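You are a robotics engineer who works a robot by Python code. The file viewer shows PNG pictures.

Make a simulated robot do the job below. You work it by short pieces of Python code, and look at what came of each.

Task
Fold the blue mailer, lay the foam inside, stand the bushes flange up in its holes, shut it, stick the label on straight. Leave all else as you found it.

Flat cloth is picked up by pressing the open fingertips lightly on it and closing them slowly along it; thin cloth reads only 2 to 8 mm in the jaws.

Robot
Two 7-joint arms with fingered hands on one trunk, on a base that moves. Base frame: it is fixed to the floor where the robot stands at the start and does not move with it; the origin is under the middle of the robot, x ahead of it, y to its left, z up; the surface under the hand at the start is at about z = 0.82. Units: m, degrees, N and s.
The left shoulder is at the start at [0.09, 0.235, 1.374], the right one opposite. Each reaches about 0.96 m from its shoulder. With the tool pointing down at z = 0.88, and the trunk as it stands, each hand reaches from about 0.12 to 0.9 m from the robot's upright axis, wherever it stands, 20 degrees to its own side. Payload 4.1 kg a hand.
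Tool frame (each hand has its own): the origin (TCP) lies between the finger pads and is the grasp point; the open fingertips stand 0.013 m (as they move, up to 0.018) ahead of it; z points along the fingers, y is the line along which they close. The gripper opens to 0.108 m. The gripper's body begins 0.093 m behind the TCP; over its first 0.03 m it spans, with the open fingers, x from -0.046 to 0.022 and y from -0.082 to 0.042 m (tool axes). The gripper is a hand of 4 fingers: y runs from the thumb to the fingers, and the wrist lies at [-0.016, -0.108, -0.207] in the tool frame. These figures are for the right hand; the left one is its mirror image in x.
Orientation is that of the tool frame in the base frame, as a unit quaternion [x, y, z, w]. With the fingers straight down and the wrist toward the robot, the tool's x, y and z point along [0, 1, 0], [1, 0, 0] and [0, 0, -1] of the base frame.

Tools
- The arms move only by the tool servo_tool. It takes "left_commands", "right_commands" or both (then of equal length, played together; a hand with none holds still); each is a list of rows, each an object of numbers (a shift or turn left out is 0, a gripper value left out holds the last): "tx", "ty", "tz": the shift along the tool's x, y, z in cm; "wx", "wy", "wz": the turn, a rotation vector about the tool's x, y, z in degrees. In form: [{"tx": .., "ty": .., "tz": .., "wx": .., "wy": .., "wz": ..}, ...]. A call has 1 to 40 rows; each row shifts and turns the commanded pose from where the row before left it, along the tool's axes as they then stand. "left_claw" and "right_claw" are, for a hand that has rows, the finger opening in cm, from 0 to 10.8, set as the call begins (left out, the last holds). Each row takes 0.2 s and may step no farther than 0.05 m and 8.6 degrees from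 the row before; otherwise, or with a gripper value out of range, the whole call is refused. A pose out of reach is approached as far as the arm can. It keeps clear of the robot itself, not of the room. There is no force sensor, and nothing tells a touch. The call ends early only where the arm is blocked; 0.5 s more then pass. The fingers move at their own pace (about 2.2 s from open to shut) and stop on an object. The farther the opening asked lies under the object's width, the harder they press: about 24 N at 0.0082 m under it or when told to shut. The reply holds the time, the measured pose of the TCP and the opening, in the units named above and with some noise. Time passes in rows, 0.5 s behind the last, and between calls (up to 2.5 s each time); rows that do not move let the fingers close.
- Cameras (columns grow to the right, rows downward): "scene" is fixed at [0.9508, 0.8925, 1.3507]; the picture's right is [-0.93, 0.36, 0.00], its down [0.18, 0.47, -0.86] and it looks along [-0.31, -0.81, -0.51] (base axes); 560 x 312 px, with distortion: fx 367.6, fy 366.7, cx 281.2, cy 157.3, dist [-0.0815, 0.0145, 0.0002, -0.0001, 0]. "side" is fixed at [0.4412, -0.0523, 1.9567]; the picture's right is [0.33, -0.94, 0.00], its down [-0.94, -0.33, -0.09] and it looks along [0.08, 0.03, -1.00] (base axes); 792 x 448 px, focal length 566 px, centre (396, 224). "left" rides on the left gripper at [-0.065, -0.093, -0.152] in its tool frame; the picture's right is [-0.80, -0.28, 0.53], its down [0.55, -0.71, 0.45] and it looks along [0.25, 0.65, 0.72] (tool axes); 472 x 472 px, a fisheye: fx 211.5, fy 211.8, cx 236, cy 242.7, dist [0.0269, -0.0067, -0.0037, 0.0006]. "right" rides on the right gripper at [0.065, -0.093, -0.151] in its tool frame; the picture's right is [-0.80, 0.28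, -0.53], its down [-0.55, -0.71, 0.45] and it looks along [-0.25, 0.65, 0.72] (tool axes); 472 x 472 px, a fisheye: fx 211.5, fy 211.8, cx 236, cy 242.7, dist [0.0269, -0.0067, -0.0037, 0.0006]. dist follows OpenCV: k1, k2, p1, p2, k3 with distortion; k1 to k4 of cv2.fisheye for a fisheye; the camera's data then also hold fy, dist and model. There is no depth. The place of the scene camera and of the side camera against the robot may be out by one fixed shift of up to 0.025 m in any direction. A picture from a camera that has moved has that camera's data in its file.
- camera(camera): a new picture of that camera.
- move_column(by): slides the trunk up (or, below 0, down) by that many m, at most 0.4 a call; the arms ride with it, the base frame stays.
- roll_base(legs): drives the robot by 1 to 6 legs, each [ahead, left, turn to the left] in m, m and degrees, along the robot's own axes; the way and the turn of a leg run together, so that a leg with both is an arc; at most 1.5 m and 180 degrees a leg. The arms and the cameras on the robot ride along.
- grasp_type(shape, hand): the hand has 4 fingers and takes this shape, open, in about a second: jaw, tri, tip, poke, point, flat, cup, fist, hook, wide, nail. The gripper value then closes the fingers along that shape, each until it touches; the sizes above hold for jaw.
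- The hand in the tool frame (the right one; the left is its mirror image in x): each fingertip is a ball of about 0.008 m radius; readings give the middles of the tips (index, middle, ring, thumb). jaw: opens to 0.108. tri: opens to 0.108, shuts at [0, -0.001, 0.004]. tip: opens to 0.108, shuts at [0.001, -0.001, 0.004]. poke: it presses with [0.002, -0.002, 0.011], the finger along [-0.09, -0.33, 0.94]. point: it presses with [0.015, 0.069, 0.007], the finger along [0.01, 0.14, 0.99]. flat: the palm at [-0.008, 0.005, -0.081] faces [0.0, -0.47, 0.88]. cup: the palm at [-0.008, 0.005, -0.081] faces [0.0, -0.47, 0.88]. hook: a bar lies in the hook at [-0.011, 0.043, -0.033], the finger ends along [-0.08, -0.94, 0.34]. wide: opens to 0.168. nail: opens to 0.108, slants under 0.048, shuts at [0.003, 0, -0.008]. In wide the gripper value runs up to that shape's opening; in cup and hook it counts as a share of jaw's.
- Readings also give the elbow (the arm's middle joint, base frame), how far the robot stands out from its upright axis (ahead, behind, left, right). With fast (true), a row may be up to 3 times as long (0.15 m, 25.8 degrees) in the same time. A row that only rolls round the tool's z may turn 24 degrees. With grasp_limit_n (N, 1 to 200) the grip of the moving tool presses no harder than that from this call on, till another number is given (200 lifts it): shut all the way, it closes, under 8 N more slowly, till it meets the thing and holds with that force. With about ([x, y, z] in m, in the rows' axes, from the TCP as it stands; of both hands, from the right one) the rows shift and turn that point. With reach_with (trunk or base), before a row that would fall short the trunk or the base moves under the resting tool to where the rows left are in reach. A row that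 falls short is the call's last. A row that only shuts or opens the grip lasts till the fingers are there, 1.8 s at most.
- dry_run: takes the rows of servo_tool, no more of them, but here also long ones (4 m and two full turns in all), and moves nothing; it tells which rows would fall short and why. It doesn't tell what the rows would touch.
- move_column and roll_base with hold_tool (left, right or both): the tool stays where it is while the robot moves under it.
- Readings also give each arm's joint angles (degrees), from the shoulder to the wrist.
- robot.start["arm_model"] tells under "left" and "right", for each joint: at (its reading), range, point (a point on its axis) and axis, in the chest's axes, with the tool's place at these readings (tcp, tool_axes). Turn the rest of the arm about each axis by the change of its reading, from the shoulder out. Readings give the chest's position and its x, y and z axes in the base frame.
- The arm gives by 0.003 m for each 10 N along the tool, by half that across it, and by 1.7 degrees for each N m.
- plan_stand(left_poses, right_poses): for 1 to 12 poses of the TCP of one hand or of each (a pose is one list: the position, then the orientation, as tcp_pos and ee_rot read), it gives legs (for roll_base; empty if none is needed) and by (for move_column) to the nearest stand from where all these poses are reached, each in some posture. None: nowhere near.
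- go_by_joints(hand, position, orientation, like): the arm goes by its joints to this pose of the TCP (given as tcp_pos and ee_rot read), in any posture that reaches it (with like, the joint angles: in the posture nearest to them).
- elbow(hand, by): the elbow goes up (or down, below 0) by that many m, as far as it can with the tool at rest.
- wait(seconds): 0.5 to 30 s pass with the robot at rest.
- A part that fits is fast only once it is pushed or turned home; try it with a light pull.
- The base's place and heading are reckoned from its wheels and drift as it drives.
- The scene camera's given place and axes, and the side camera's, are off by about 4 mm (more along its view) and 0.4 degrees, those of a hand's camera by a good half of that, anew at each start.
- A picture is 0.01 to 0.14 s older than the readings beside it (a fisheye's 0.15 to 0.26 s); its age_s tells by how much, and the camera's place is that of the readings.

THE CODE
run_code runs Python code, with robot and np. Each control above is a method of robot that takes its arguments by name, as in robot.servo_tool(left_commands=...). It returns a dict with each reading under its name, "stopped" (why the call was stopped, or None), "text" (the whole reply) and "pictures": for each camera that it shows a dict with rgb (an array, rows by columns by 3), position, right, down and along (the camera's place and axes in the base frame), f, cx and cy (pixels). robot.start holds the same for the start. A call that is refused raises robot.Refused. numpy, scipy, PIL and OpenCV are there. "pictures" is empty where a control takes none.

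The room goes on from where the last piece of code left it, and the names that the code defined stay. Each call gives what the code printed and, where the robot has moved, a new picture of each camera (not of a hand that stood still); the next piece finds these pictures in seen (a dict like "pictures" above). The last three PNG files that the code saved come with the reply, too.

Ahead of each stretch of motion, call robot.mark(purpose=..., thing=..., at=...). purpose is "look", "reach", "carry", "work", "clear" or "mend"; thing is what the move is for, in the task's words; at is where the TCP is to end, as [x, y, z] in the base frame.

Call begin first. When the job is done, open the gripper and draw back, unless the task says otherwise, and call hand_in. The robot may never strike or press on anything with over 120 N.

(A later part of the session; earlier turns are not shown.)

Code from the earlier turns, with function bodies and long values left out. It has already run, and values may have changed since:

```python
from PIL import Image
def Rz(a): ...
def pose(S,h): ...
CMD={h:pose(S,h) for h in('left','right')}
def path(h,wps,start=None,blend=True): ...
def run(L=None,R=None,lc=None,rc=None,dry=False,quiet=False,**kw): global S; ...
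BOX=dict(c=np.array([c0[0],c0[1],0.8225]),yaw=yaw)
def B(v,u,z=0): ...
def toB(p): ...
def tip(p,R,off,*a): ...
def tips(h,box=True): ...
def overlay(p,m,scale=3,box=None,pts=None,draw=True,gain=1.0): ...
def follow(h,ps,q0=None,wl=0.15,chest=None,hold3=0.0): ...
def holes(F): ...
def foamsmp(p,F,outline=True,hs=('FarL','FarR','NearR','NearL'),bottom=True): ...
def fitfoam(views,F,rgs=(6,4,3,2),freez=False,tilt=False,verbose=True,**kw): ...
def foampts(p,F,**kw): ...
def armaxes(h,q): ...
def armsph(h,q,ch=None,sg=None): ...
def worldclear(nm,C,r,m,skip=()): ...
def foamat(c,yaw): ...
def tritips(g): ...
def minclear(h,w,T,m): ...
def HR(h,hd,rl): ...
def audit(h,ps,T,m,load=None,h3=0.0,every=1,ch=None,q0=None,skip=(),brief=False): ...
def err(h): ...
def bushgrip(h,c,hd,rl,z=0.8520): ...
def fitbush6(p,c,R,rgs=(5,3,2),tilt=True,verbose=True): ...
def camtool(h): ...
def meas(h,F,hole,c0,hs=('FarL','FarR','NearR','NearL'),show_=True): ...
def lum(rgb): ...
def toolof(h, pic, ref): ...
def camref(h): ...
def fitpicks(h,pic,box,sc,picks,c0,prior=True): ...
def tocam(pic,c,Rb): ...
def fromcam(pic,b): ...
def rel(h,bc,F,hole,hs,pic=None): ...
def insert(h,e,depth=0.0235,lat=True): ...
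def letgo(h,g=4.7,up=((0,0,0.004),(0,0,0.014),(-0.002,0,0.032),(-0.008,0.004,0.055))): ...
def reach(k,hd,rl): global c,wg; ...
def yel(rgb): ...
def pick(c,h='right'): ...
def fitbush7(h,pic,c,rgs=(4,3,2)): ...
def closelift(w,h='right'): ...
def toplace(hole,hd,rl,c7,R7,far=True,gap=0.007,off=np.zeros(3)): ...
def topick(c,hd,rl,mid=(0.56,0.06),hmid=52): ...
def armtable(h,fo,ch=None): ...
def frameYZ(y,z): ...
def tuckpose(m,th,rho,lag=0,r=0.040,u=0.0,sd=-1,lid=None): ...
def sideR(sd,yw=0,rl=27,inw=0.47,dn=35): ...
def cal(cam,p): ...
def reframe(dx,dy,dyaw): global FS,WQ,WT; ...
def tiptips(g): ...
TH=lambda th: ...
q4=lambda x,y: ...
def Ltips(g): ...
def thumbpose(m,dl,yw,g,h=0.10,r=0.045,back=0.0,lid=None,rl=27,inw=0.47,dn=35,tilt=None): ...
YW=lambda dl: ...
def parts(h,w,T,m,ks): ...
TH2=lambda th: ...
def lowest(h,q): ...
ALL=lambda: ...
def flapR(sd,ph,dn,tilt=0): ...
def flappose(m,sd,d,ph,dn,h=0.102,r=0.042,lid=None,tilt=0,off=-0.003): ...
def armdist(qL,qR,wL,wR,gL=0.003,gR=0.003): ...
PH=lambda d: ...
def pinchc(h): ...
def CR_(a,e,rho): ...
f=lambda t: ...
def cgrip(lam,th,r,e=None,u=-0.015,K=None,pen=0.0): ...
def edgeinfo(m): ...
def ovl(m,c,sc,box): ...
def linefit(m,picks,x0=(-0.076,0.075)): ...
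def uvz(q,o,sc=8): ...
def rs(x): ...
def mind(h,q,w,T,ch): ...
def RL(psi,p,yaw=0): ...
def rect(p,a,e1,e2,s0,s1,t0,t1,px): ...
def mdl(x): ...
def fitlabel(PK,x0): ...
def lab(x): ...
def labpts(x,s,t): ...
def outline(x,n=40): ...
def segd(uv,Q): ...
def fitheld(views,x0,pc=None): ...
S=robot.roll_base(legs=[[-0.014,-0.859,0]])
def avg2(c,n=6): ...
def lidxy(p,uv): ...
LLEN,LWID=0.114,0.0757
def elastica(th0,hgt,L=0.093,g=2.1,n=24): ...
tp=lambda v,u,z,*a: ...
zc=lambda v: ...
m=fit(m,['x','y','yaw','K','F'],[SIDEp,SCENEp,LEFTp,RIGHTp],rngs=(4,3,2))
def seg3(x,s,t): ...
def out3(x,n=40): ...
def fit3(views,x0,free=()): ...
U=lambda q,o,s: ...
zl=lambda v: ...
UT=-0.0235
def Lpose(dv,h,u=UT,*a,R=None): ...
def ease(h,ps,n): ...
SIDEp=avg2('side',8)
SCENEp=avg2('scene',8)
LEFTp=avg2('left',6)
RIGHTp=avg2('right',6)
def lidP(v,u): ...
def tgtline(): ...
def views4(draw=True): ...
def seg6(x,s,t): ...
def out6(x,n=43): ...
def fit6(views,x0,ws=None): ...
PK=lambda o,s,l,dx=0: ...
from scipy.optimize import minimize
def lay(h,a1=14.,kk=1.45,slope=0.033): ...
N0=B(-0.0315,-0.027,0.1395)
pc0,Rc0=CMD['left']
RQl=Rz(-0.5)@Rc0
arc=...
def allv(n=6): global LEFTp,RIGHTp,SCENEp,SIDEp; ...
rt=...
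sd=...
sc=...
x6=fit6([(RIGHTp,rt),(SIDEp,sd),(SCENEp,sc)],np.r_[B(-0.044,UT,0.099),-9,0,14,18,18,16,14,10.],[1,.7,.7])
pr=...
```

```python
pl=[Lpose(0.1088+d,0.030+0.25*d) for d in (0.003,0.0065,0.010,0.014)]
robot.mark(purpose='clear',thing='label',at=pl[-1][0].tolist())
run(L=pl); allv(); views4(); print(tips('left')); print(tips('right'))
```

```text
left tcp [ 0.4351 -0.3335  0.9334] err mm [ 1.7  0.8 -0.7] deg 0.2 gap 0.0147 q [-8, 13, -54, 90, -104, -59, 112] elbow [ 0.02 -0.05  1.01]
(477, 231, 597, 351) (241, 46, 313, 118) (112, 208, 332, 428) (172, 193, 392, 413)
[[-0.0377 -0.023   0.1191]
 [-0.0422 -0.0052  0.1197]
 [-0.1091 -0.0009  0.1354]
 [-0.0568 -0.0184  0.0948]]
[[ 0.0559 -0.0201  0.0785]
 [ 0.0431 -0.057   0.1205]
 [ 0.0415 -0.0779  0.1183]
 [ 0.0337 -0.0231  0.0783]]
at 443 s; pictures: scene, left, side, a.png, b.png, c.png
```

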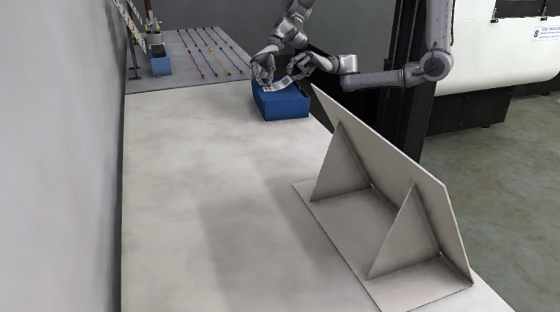

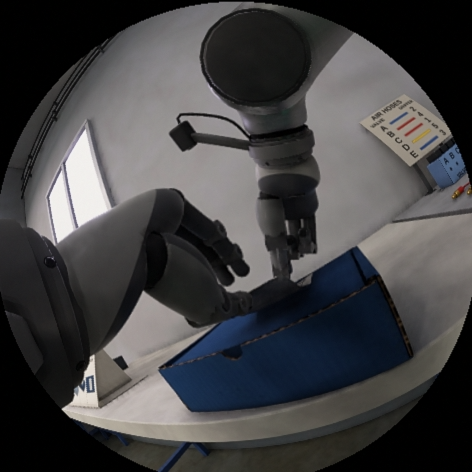

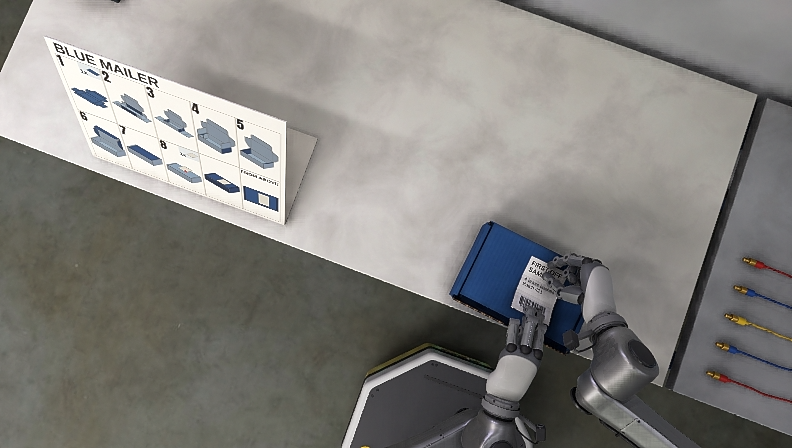

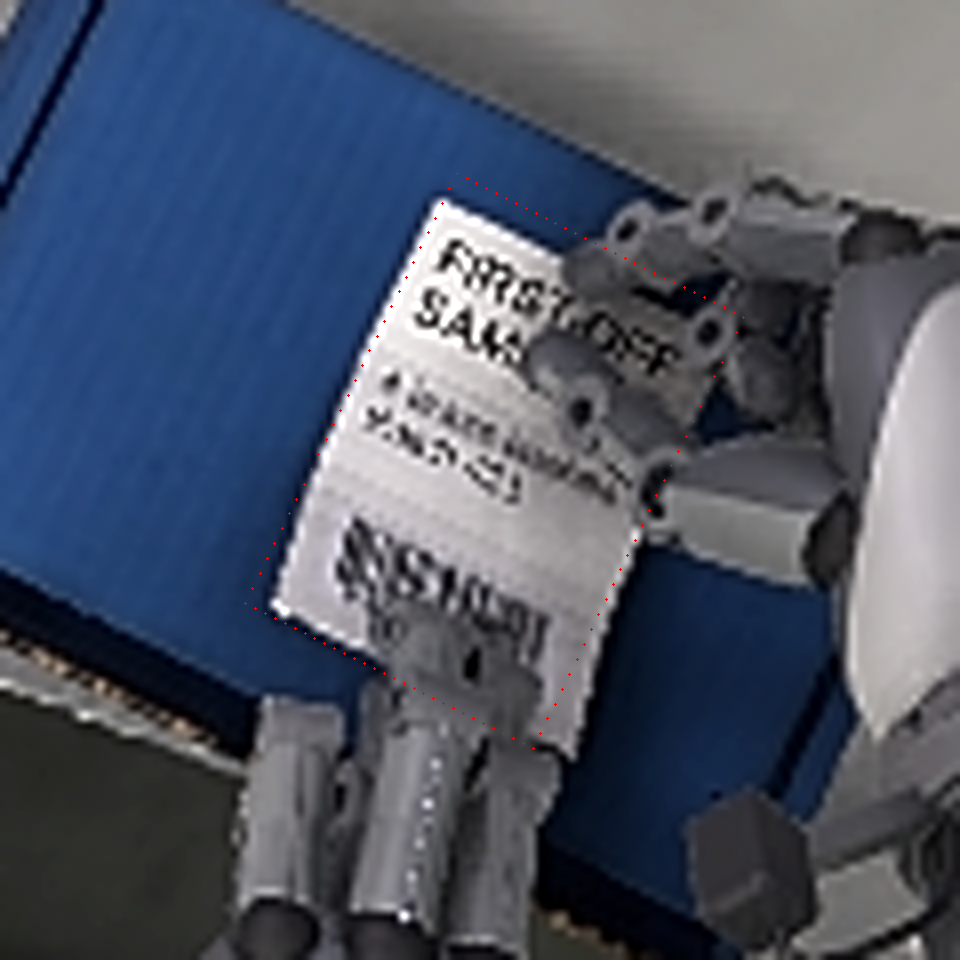

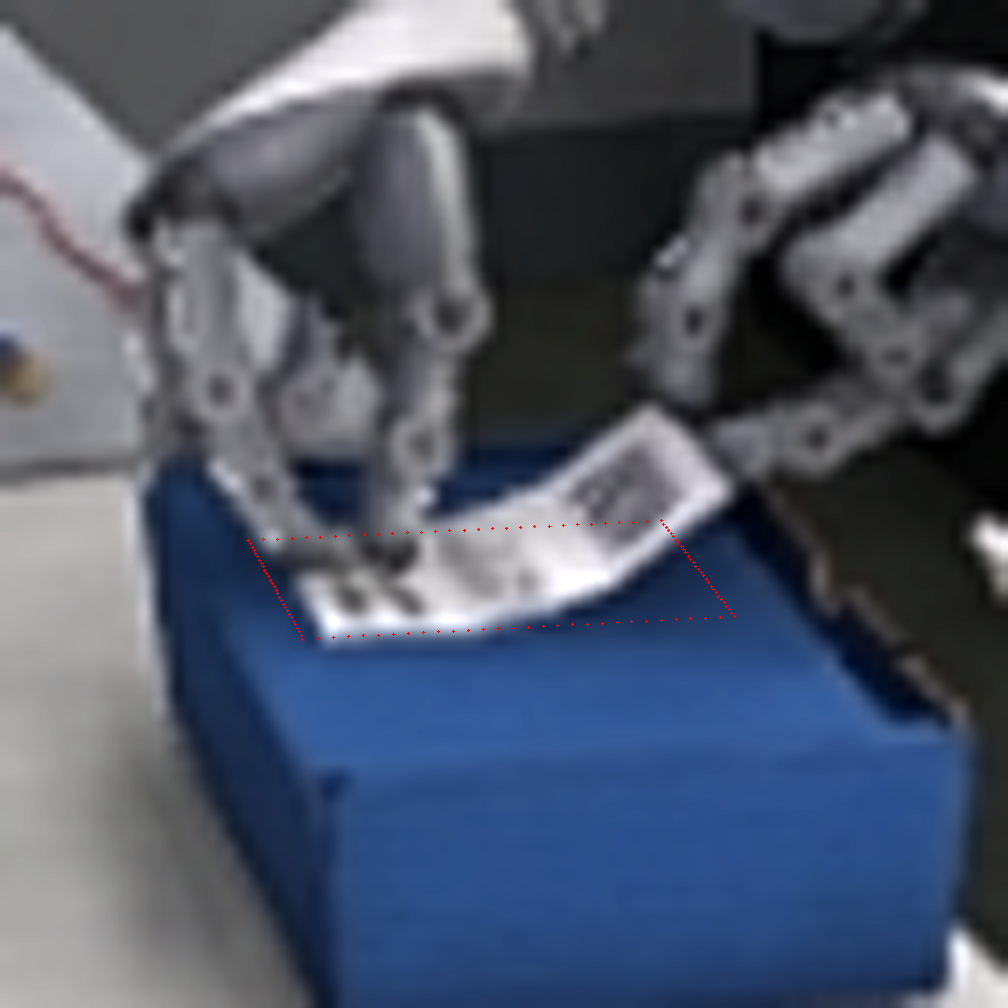

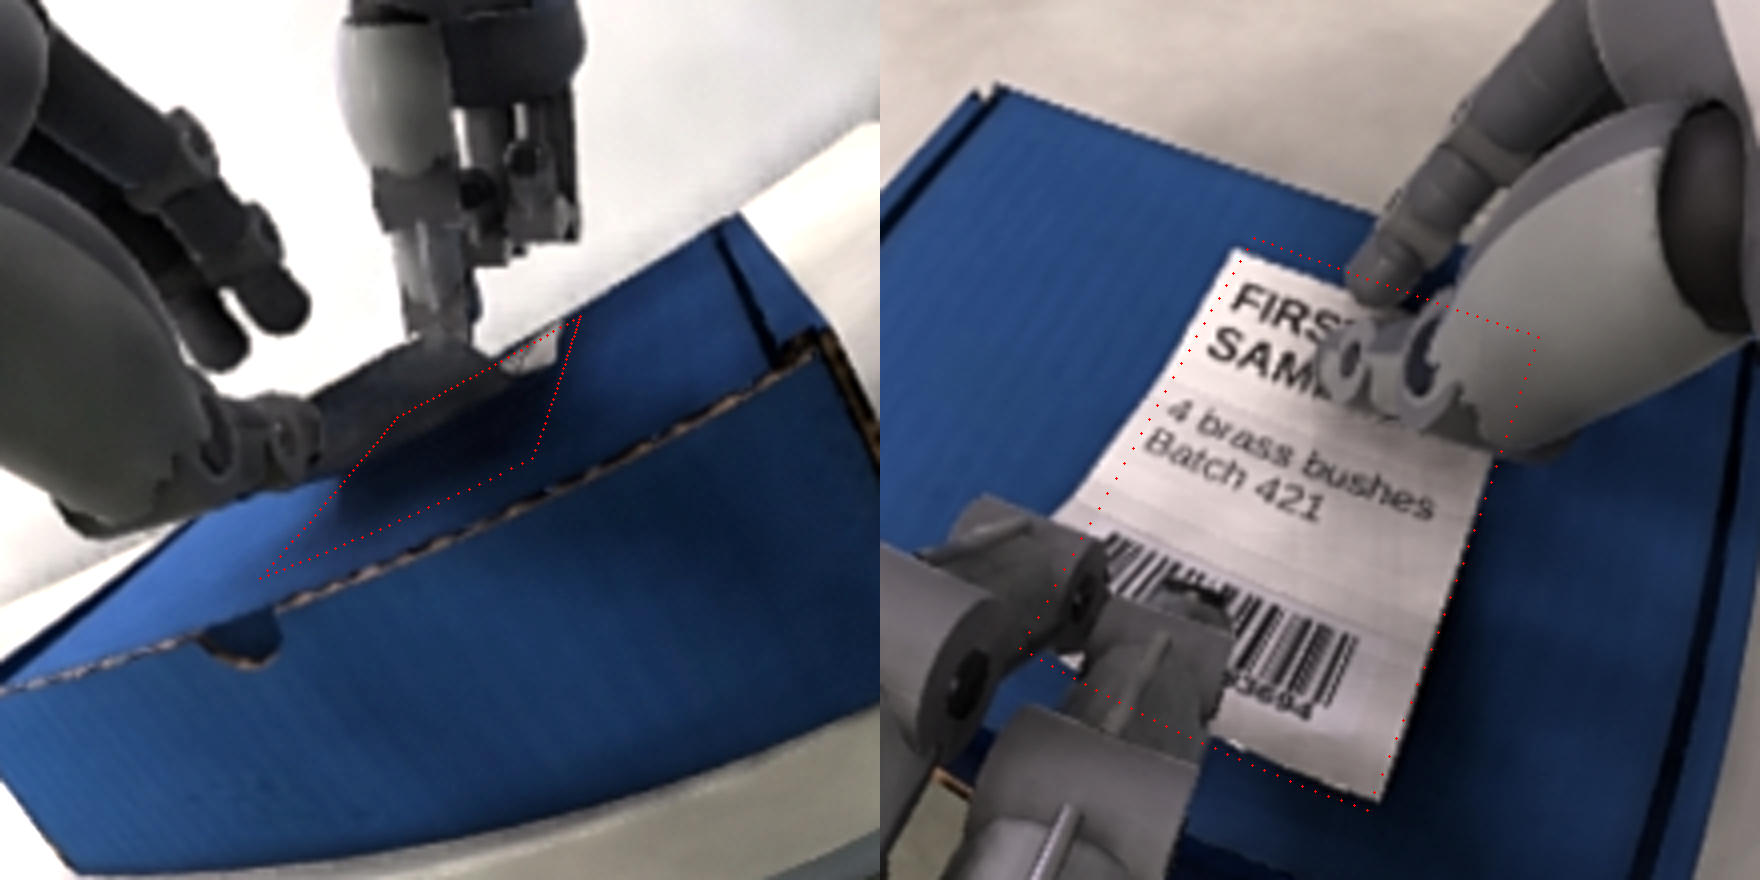

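```python
pr=[tp(0.046,UT,z) for z in (0.070,0.069)]
pl=[CMD['left']]*2+[Lpose(0.1228+d,0.0335) for d in (0.003,0.006,0.009)]
robot.mark(purpose='clear',thing='label',at=pl[-1][0].tolist())
run(L=pl,R=pr); allv(); views4(); print(tips('left')); print(tips('right'))
```

```text
left tcp [ 0.4253 -0.3316  0.9328] err mm [ 0.8  1.2 -1.3] deg 0.3 gap 0.014 q [-9, 14, -54, 90, -105, -60, 112] elbow [ 0.02 -0.05  1.01]
right tcp [ 0.5279 -0.3549  0.9041] err mm [-2.7  3.5  8.7] deg 0.7 gap 0.0072 q [25, 29, -66, 104, -3, -52, 97] elbow [ 0.22 -0.74  1.08]
(477, 231, 597, 351) (241, 46, 313, 118) (112, 207, 332, 427) (175, 189, 395, 409)
[[-0.0476 -0.0227  0.1185]
 [-0.0522 -0.0049  0.1191]
 [-0.1191 -0.0007  0.1347]
 [-0.0655 -0.0181  0.0958]]
[[ 0.0541 -0.0192  0.0775]
 [ 0.0415 -0.0562  0.1195]
 [ 0.04   -0.0772  0.1172]
 [ 0.0333 -0.0216  0.0772]]
at 445 s; pictures: scene, left, side, a.png, b.png, c.png
```

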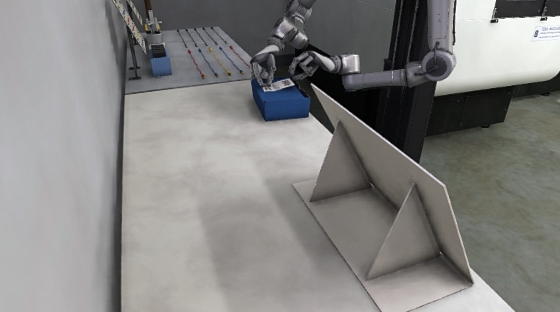

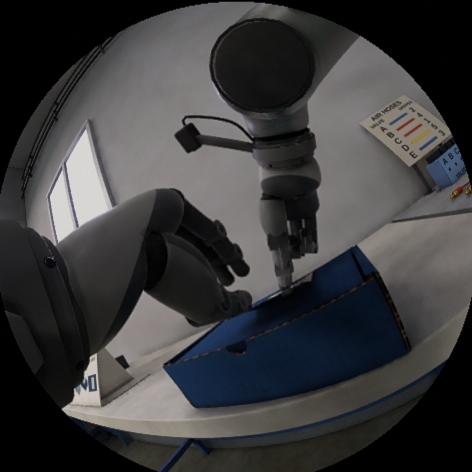

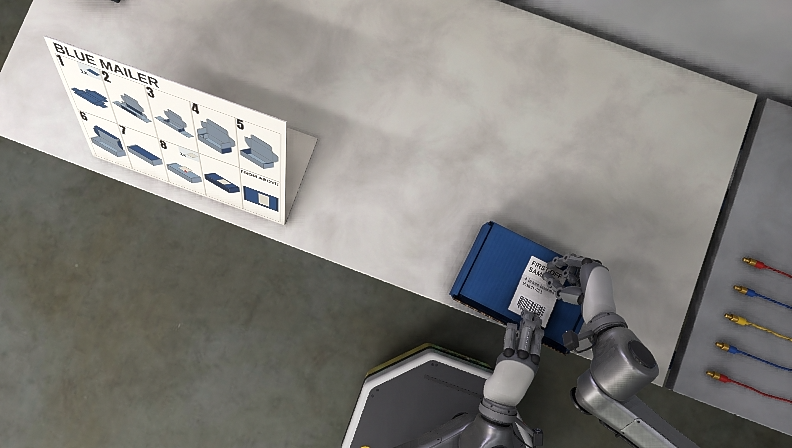

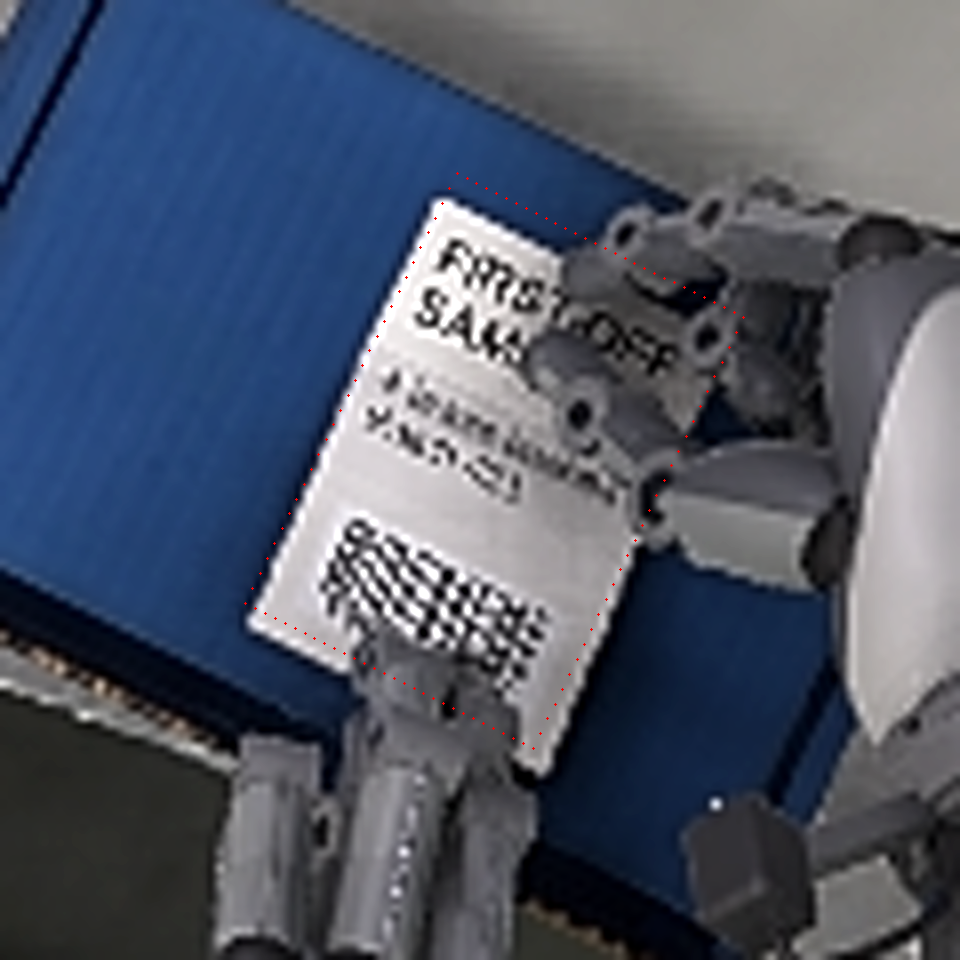

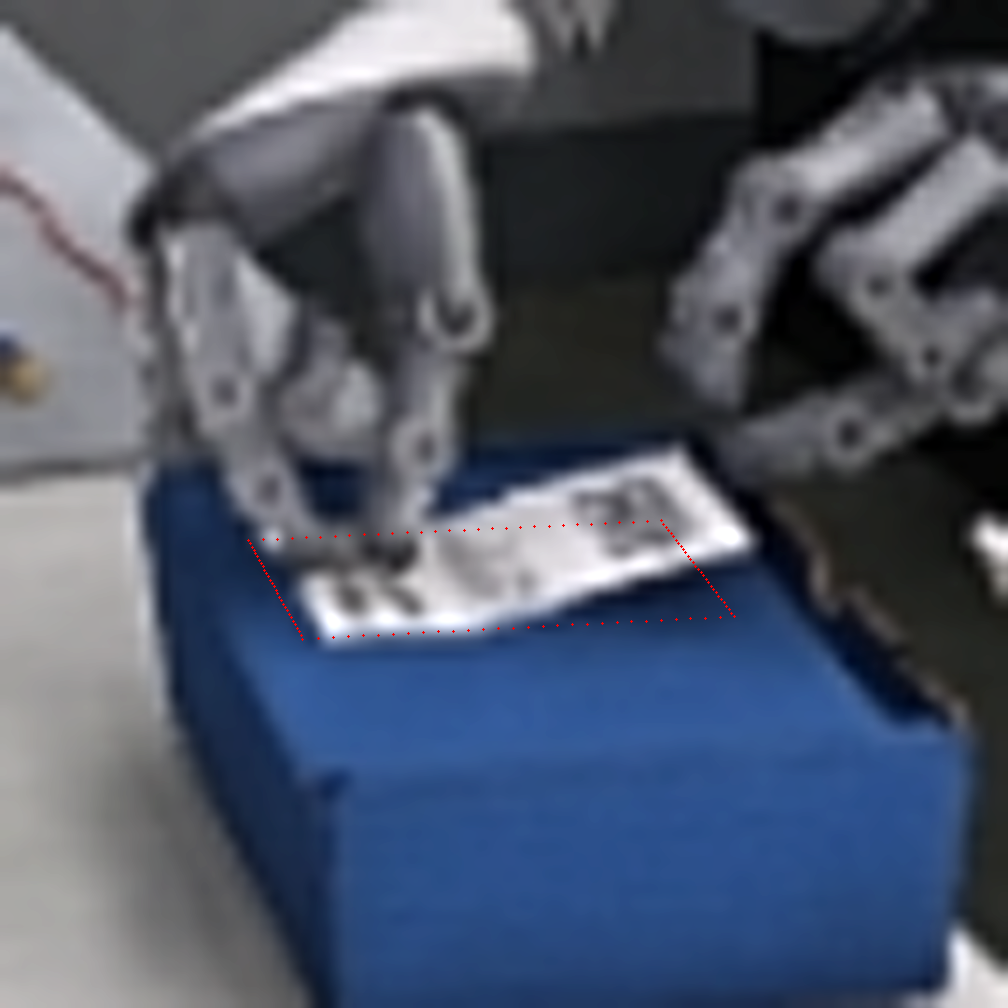

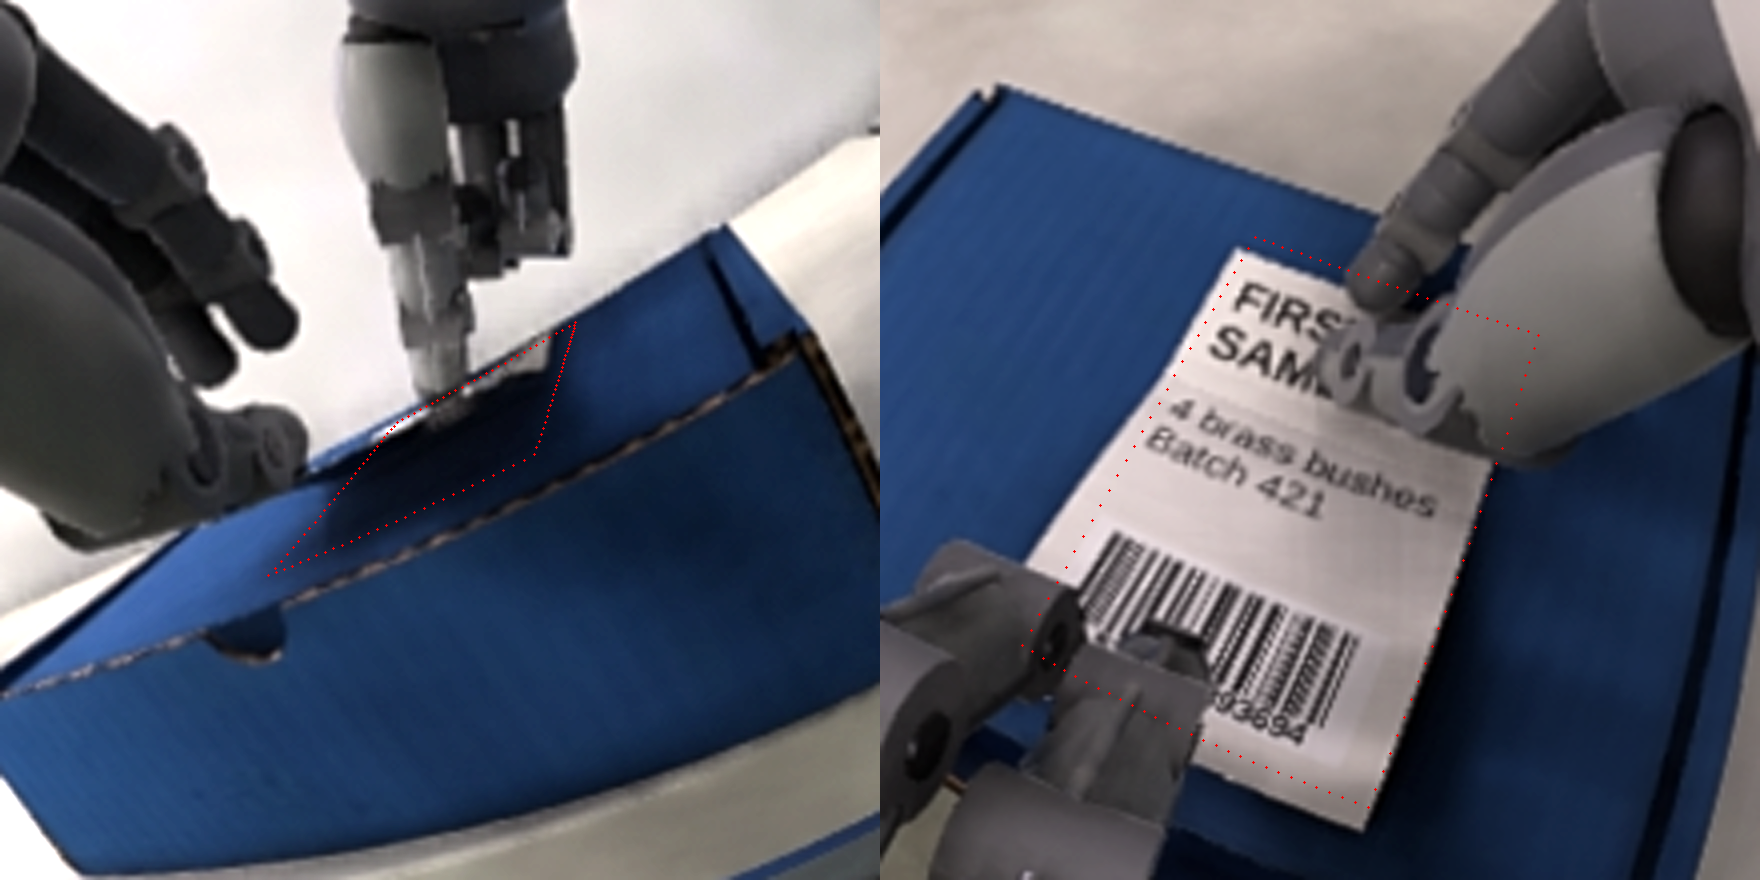

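```python
rt=PK((112,207),4,[('fl',(1236,248)),('nr',(1365,832)),('r',(1490,470)),('r',(1455,590)),('r',(1425,690)),('r',(1395,770)),('l',(1195,310)),('l',(1150,390)),('l',(1090,475)),('l',(1028,562)),('n',(1200,768)),('f',(1345,280))],880)
sd=PK((477,231),8,[('fl',(440,197)),('nl',(245,623)),('nr',(541,782)),('l',(385,310)),('l',(330,435)),('l',(290,530)),('r',(635,560)),('r',(590,670)),('n',(345,675)),('f',(560,255))])
sc=PK((241,46),14,[('fl',(325,642)),('nl',(755,545)),('nr',(678,447)),('r',(450,515)),('r',(570,472)),('l',(450,632)),('l',(560,602)),('l',(660,568))])
x6=fit6([(RIGHTp,rt),(SIDEp,sd),(SCENEp,sc)],np.r_[B(-0.053,UT,0.085),-9,0,10,14,14,10,0,0.],[1,.7,.7])
print('thumb to near edge',np.linalg.norm(tips('left',False)[3]-out6(x6)['n'],axis=1).min())
LEFTp=avg2('left',14); SCENEp=avg2('scene',14)
Image.fromarray(overlay(LEFTp,m,12,(215,270,325,330),draw=False,gain=3.0)).save('a.png')
Image.fromarray(overlay(SCENEp,m,24,(272,64,312,96),draw=False,gain=1.7)).save('b.png')
```

```text
N [-0.055  -0.0239  0.0881] F [ 0.0575 -0.0223  0.0741] yaw rel 1.01 roll -1.6 ang [ 5. 12. 15.  9. -3.  4.] off [ 0.   0.   0.8  0.2  0.2 -1.1] max 0.97
thumb to near edge 0.01310696190046249
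at 445 s; pictures: a.png, b.png
```

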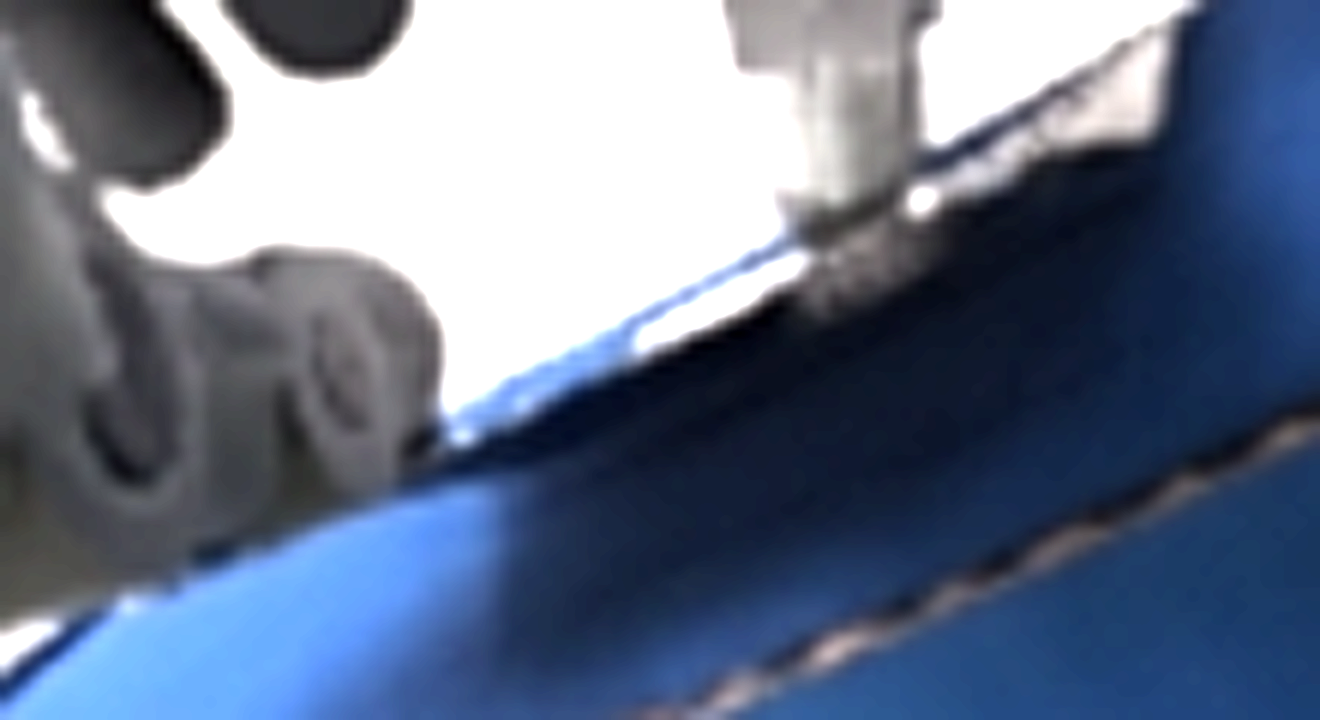

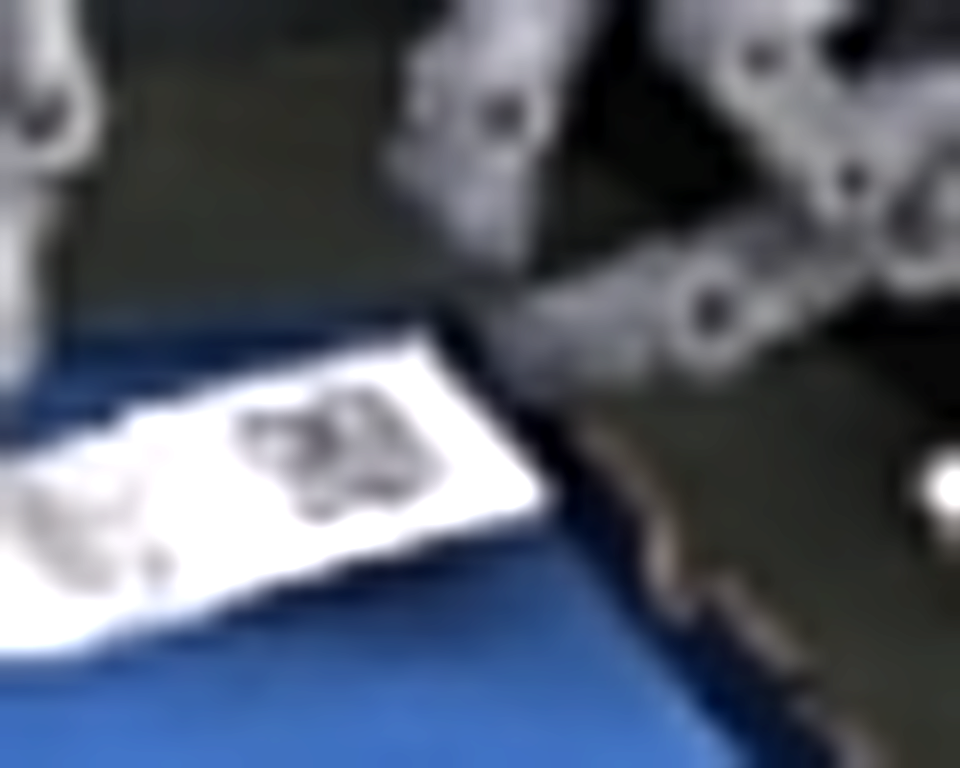

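```python
print(tritips(0.0), S['left_fingertips'])
lcn=np.array([0,0,0.004])
RFl=RL(0,32,BOX['yaw']+4) if False else RQl
lp=lambda v,u,z,*a: tip(B(v,u,z),RFl,lcn,*a)
print(toB(CMD['left'][0]+CMD['left'][1]@lcn))
pl=path('left',[lp(-0.100,-0.016,0.112,0.02),lp(-0.116,-0.012,0.085,0.02),lp(-0.116,-0.008,0.052,0.02)])
fo=audit('left',pl,tritips(0.012),m,brief=True)
for w in pl: print(np.round(toB(w[0]),3),parts('left',w,tritips(0.012),m,['F','lid']))
zp=lambda v,d=0.006: zl(v-0.0105)-0.8235+0.0098-d
st=[tp(v,UT,zp(v)) for v in np.linspace(0.046,-0.040,7)]
fr=follow('right',st); print(fr[-1])
for w,f in zip(st,fr): print(armdist(fo[-1][0],f[0],pl[-1],w,0.002,0.005),parts('right',w,tiptips(0.006),m,['lid','F','tR']),lowest('right',f[0]))
print(lowest('left',fo[-1][0])); run(L=pl,dry=True)
```

```text
[[ 0.009   0.0073  0.004 ]
 [-0.01    0.0078  0.004 ]
 [-0.027   0.005  -0.05  ]
 [ 0.001  -0.0078  0.0025]] [[-0.0087, 0.0139, 0.0051], [0.0097, 0.0141, 0.0039], [0.027, -0.0067, -0.0594], [-0.0003, -0.0141, 0.003]]
[-0.05809382 -0.01736573  0.10846675]
6 rows; end [-11, 17, -60, 83, -108, -68, 122] q5 -108 q6 -68 -61 q7 112 122 step 4 err 0.0 [(185, 'F:wr', 0), (18, 'F:idxT', 5)]
[-0.079 -0.017  0.112] F:thbT 22 | lid:thbT 30
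[-0.097 -0.017  0.114] F:thbT 30 | lid:thbT 41
[-0.109 -0.015  0.104] F:thbT 32 | lid:thbT 46
[-0.118 -0.013  0.089] F:idxT 31 | lid:idxT 43
[-0.119 -0.011  0.072] F:idxT 21 | lid:idxT 35
[-0.119 -0.009  0.054] F:idxT 18 | lid:idxT 32
([16, 28, -68, 111, -13, -57, 97], 2, 0.0)
('palm', 'wr', 85) lid:idxT -6 | F:thb 87 | tR:rngT 46 ('wr', array([ 0.348, -0.447,  1.016]), 154)
('palm', 'wr', 79) lid:idxT -6 | F:thb 75 | tR:rngT 45 ('wr', array([ 0.332, -0.446,  1.015]), 158)
('palm', 'wr', 78) lid:idxT -6 | F:thb 63 | tR:rngT 45 ('wr', array([ 0.321, -0.443,  1.02 ]), 167)
('palm', 'wr', 72) lid:idxT -6 | F:thbT 51 | tR:rngT 45 ('wr', array([ 0.302, -0.442,  1.013]), 168)
('idxT', 'thb', 63) lid:idxT -6 | F:thbT 40 | tR:rngT 44 ('wr', array([ 0.293, -0.434,  1.015]), 175)
('idxT', 'thb', 50) lid:idxT -6 | F:thbT 28 | tR:rngT 44 ('wr', array([ 0.277, -0.433,  1.017]), 184)
('idx', 'thb', 39) lid:idxT -6 | F:thbT 16 | tR:rngT 44 ('wr', array([ 0.264, -0.431,  1.016]), 190)
('wr', array([ 0.132, -0.303,  0.894]), 233)
every row is in reach
left fingertips at the last pose, as now bent (base frame): [[0.381, -0.322, 0.886], [0.38, -0.304, 0.886], [0.314, -0.288, 0.902], [0.364, -0.314, 0.863]]
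at 445 s; pictures: scene, side
```

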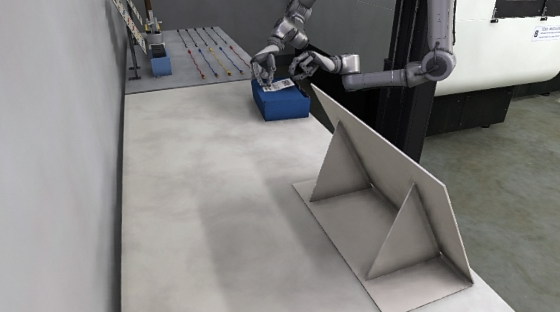

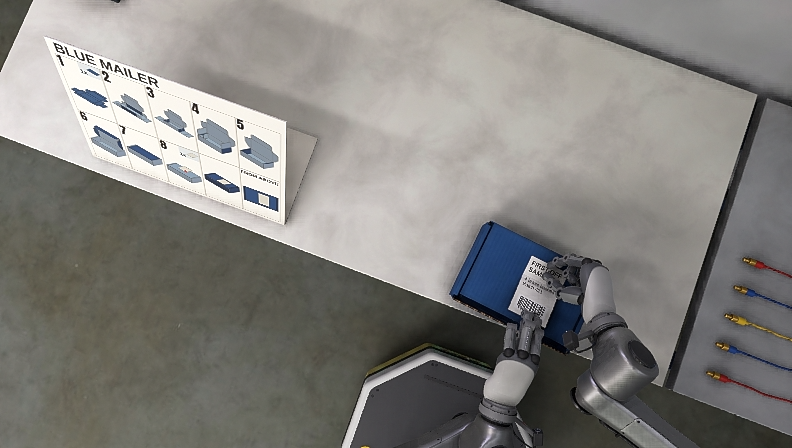

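```python
pl=path('left',[lp(-0.075,-0.017,0.111,0.012),lp(-0.100,-0.016,0.110,0.02),lp(-0.114,-0.012,0.083,0.022),lp(-0.106,-0.008,0.049,0.022)])
robot.mark(purpose='reach',thing='blue mailer',at=pl[-1][0].tolist())
run(L=pl,lc=0.0); allv(); views4(); print(tips('left')); print(tips('right'))
```

```text
left tcp [ 0.3801 -0.3145  0.8724] err mm [ 1.4  1.4 -2.2] deg 0.2 gap 0.0 q [-11, 16, -57, 82, -110, -66, 124] elbow [ 0.   -0.03  1.01]
(477, 231, 597, 351) (241, 46, 313, 118) (112, 206, 332, 426) (166, 137, 386, 357)
[[-0.1017 -0.0163  0.0491]
 [-0.1082  0.0032  0.0482]
 [-0.1715  0.0083  0.077 ]
 [-0.1086 -0.0096  0.0441]]
[[ 0.0542 -0.019   0.077 ]
 [ 0.0416 -0.0559  0.119 ]
 [ 0.0401 -0.0769  0.1168]
 [ 0.0333 -0.0214  0.0767]]
at 446 s; pictures: scene, left, side, a.png, b.png, c.png
```

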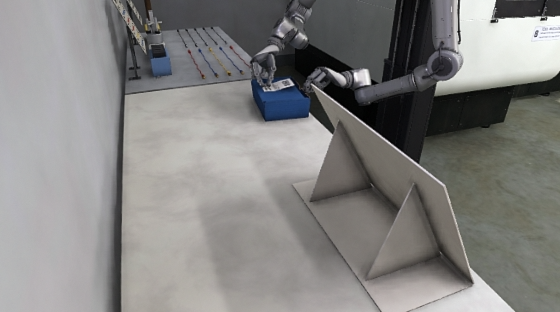

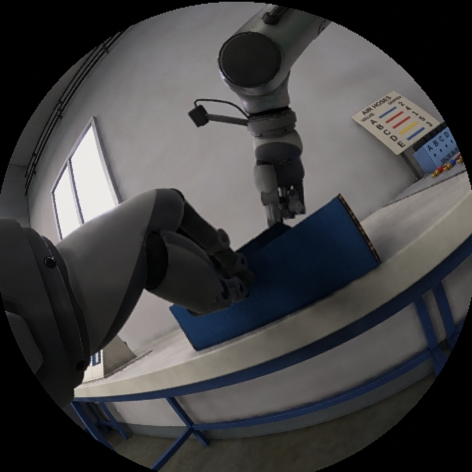

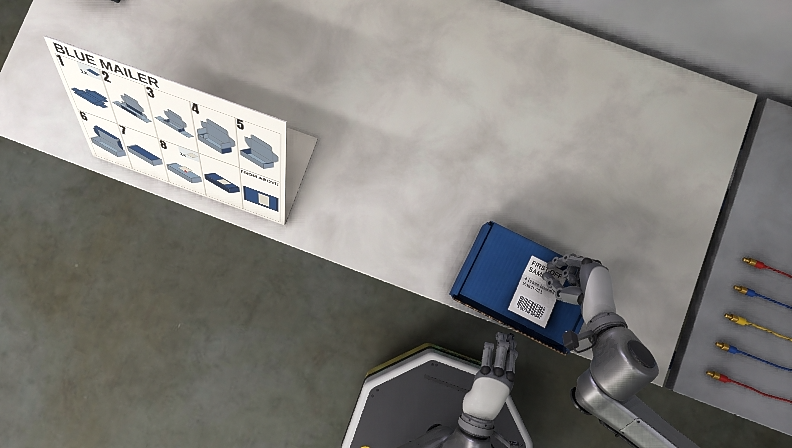

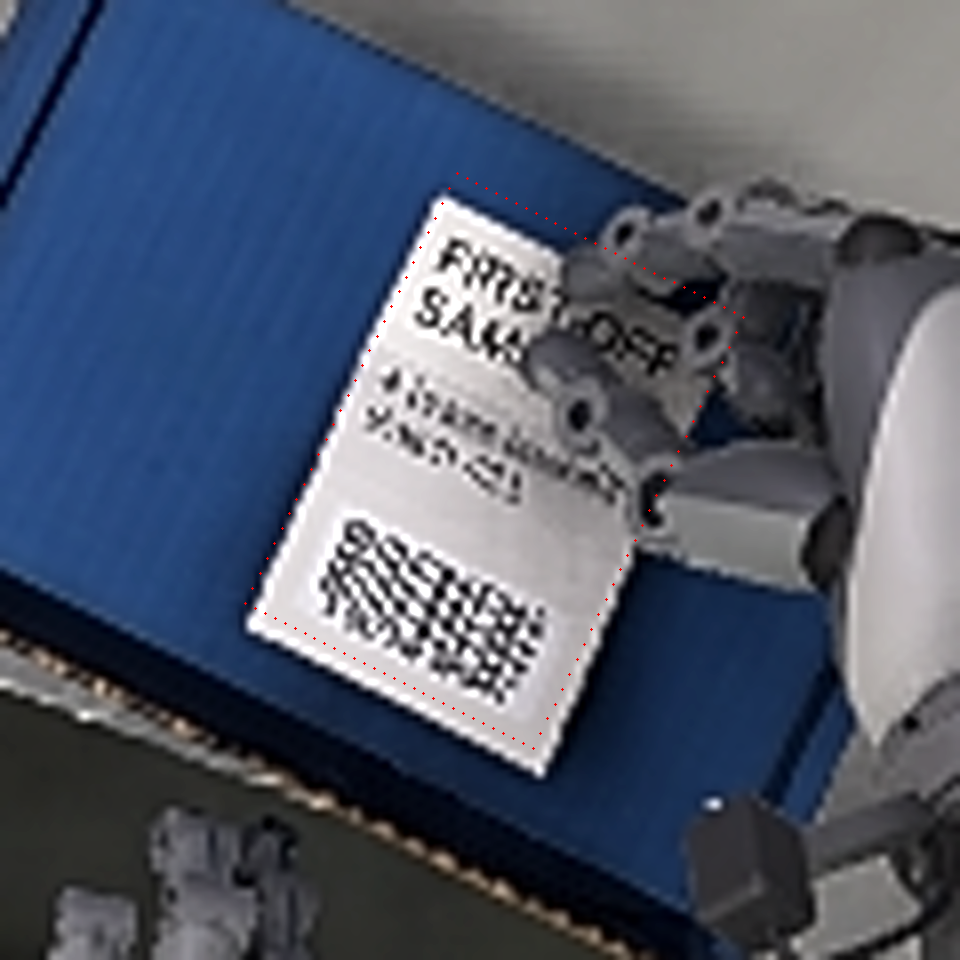

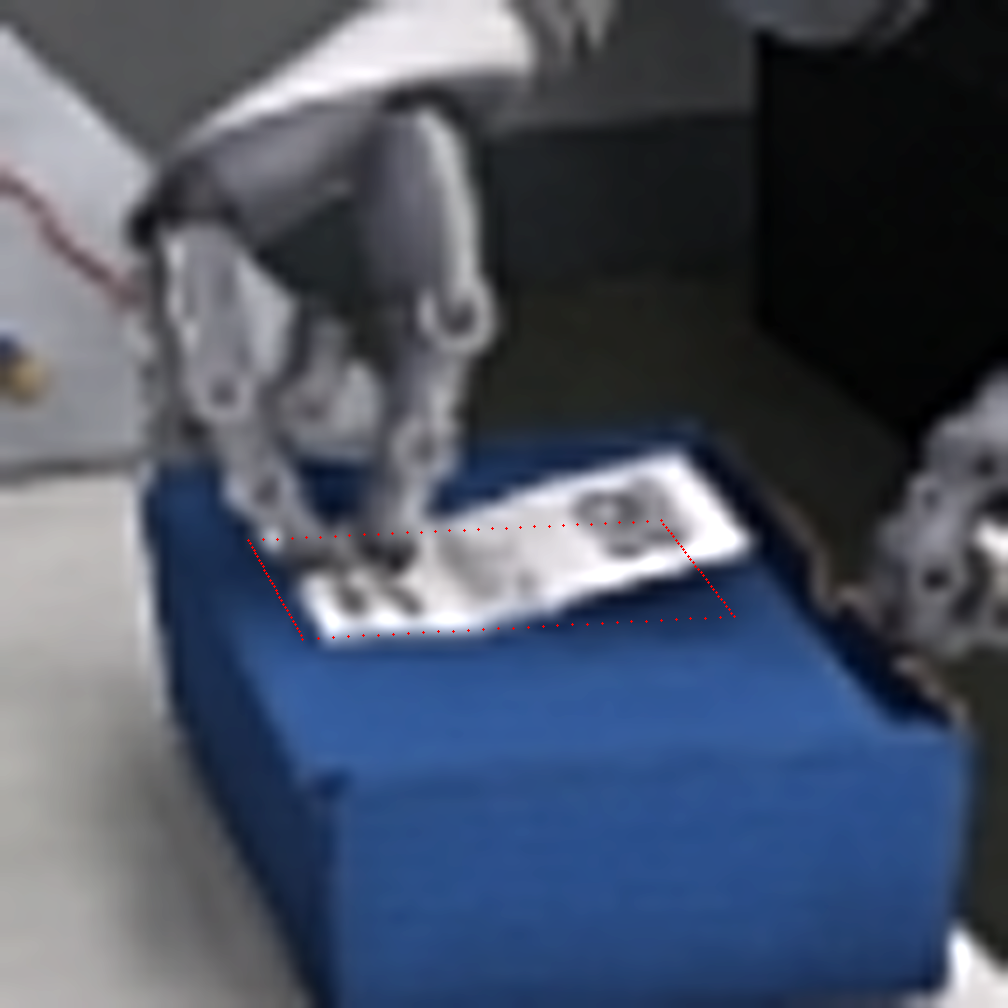

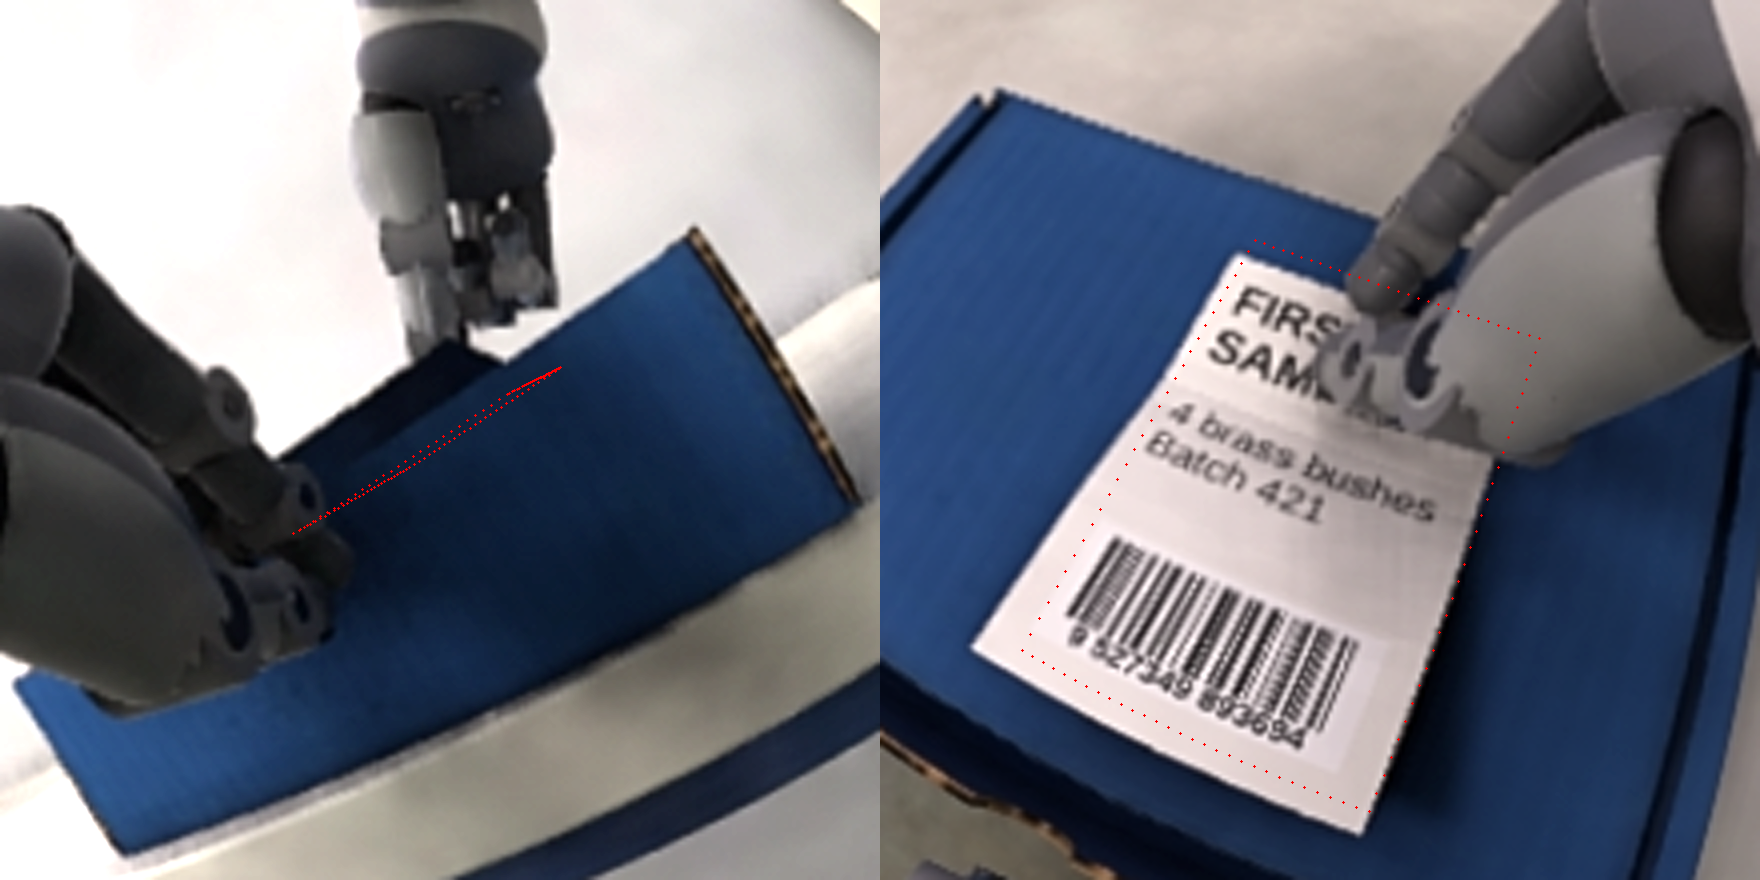

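```python
pr=[tp(0.045,UT,0.072)]+[tp(v,UT,zp(v,0.0055)) for v in (0.040,0.035,0.030)]
robot.mark(purpose='work',thing='label',at=pr[-1][0].tolist())
run(R=pr); allv(); views4(); print(tips('right'))
```

```text
right tcp [ 0.5156 -0.3544  0.9023] err mm [0.8 1.4 4.2] deg 0.4 gap 0.0069 q [24, 29, -67, 105, -6, -54, 98] elbow [ 0.21 -0.74  1.08]
(477, 231, 597, 351) (241, 46, 313, 118) (117, 194, 337, 414) (166, 137, 386, 357)
[[ 0.0375 -0.021   0.0778]
 [ 0.0297 -0.0651  0.1273]
 [ 0.0293 -0.0834  0.1253]
 [ 0.027  -0.0232  0.0782]]
at 448 s; pictures: scene, right, side, a.png, b.png, c.png
```

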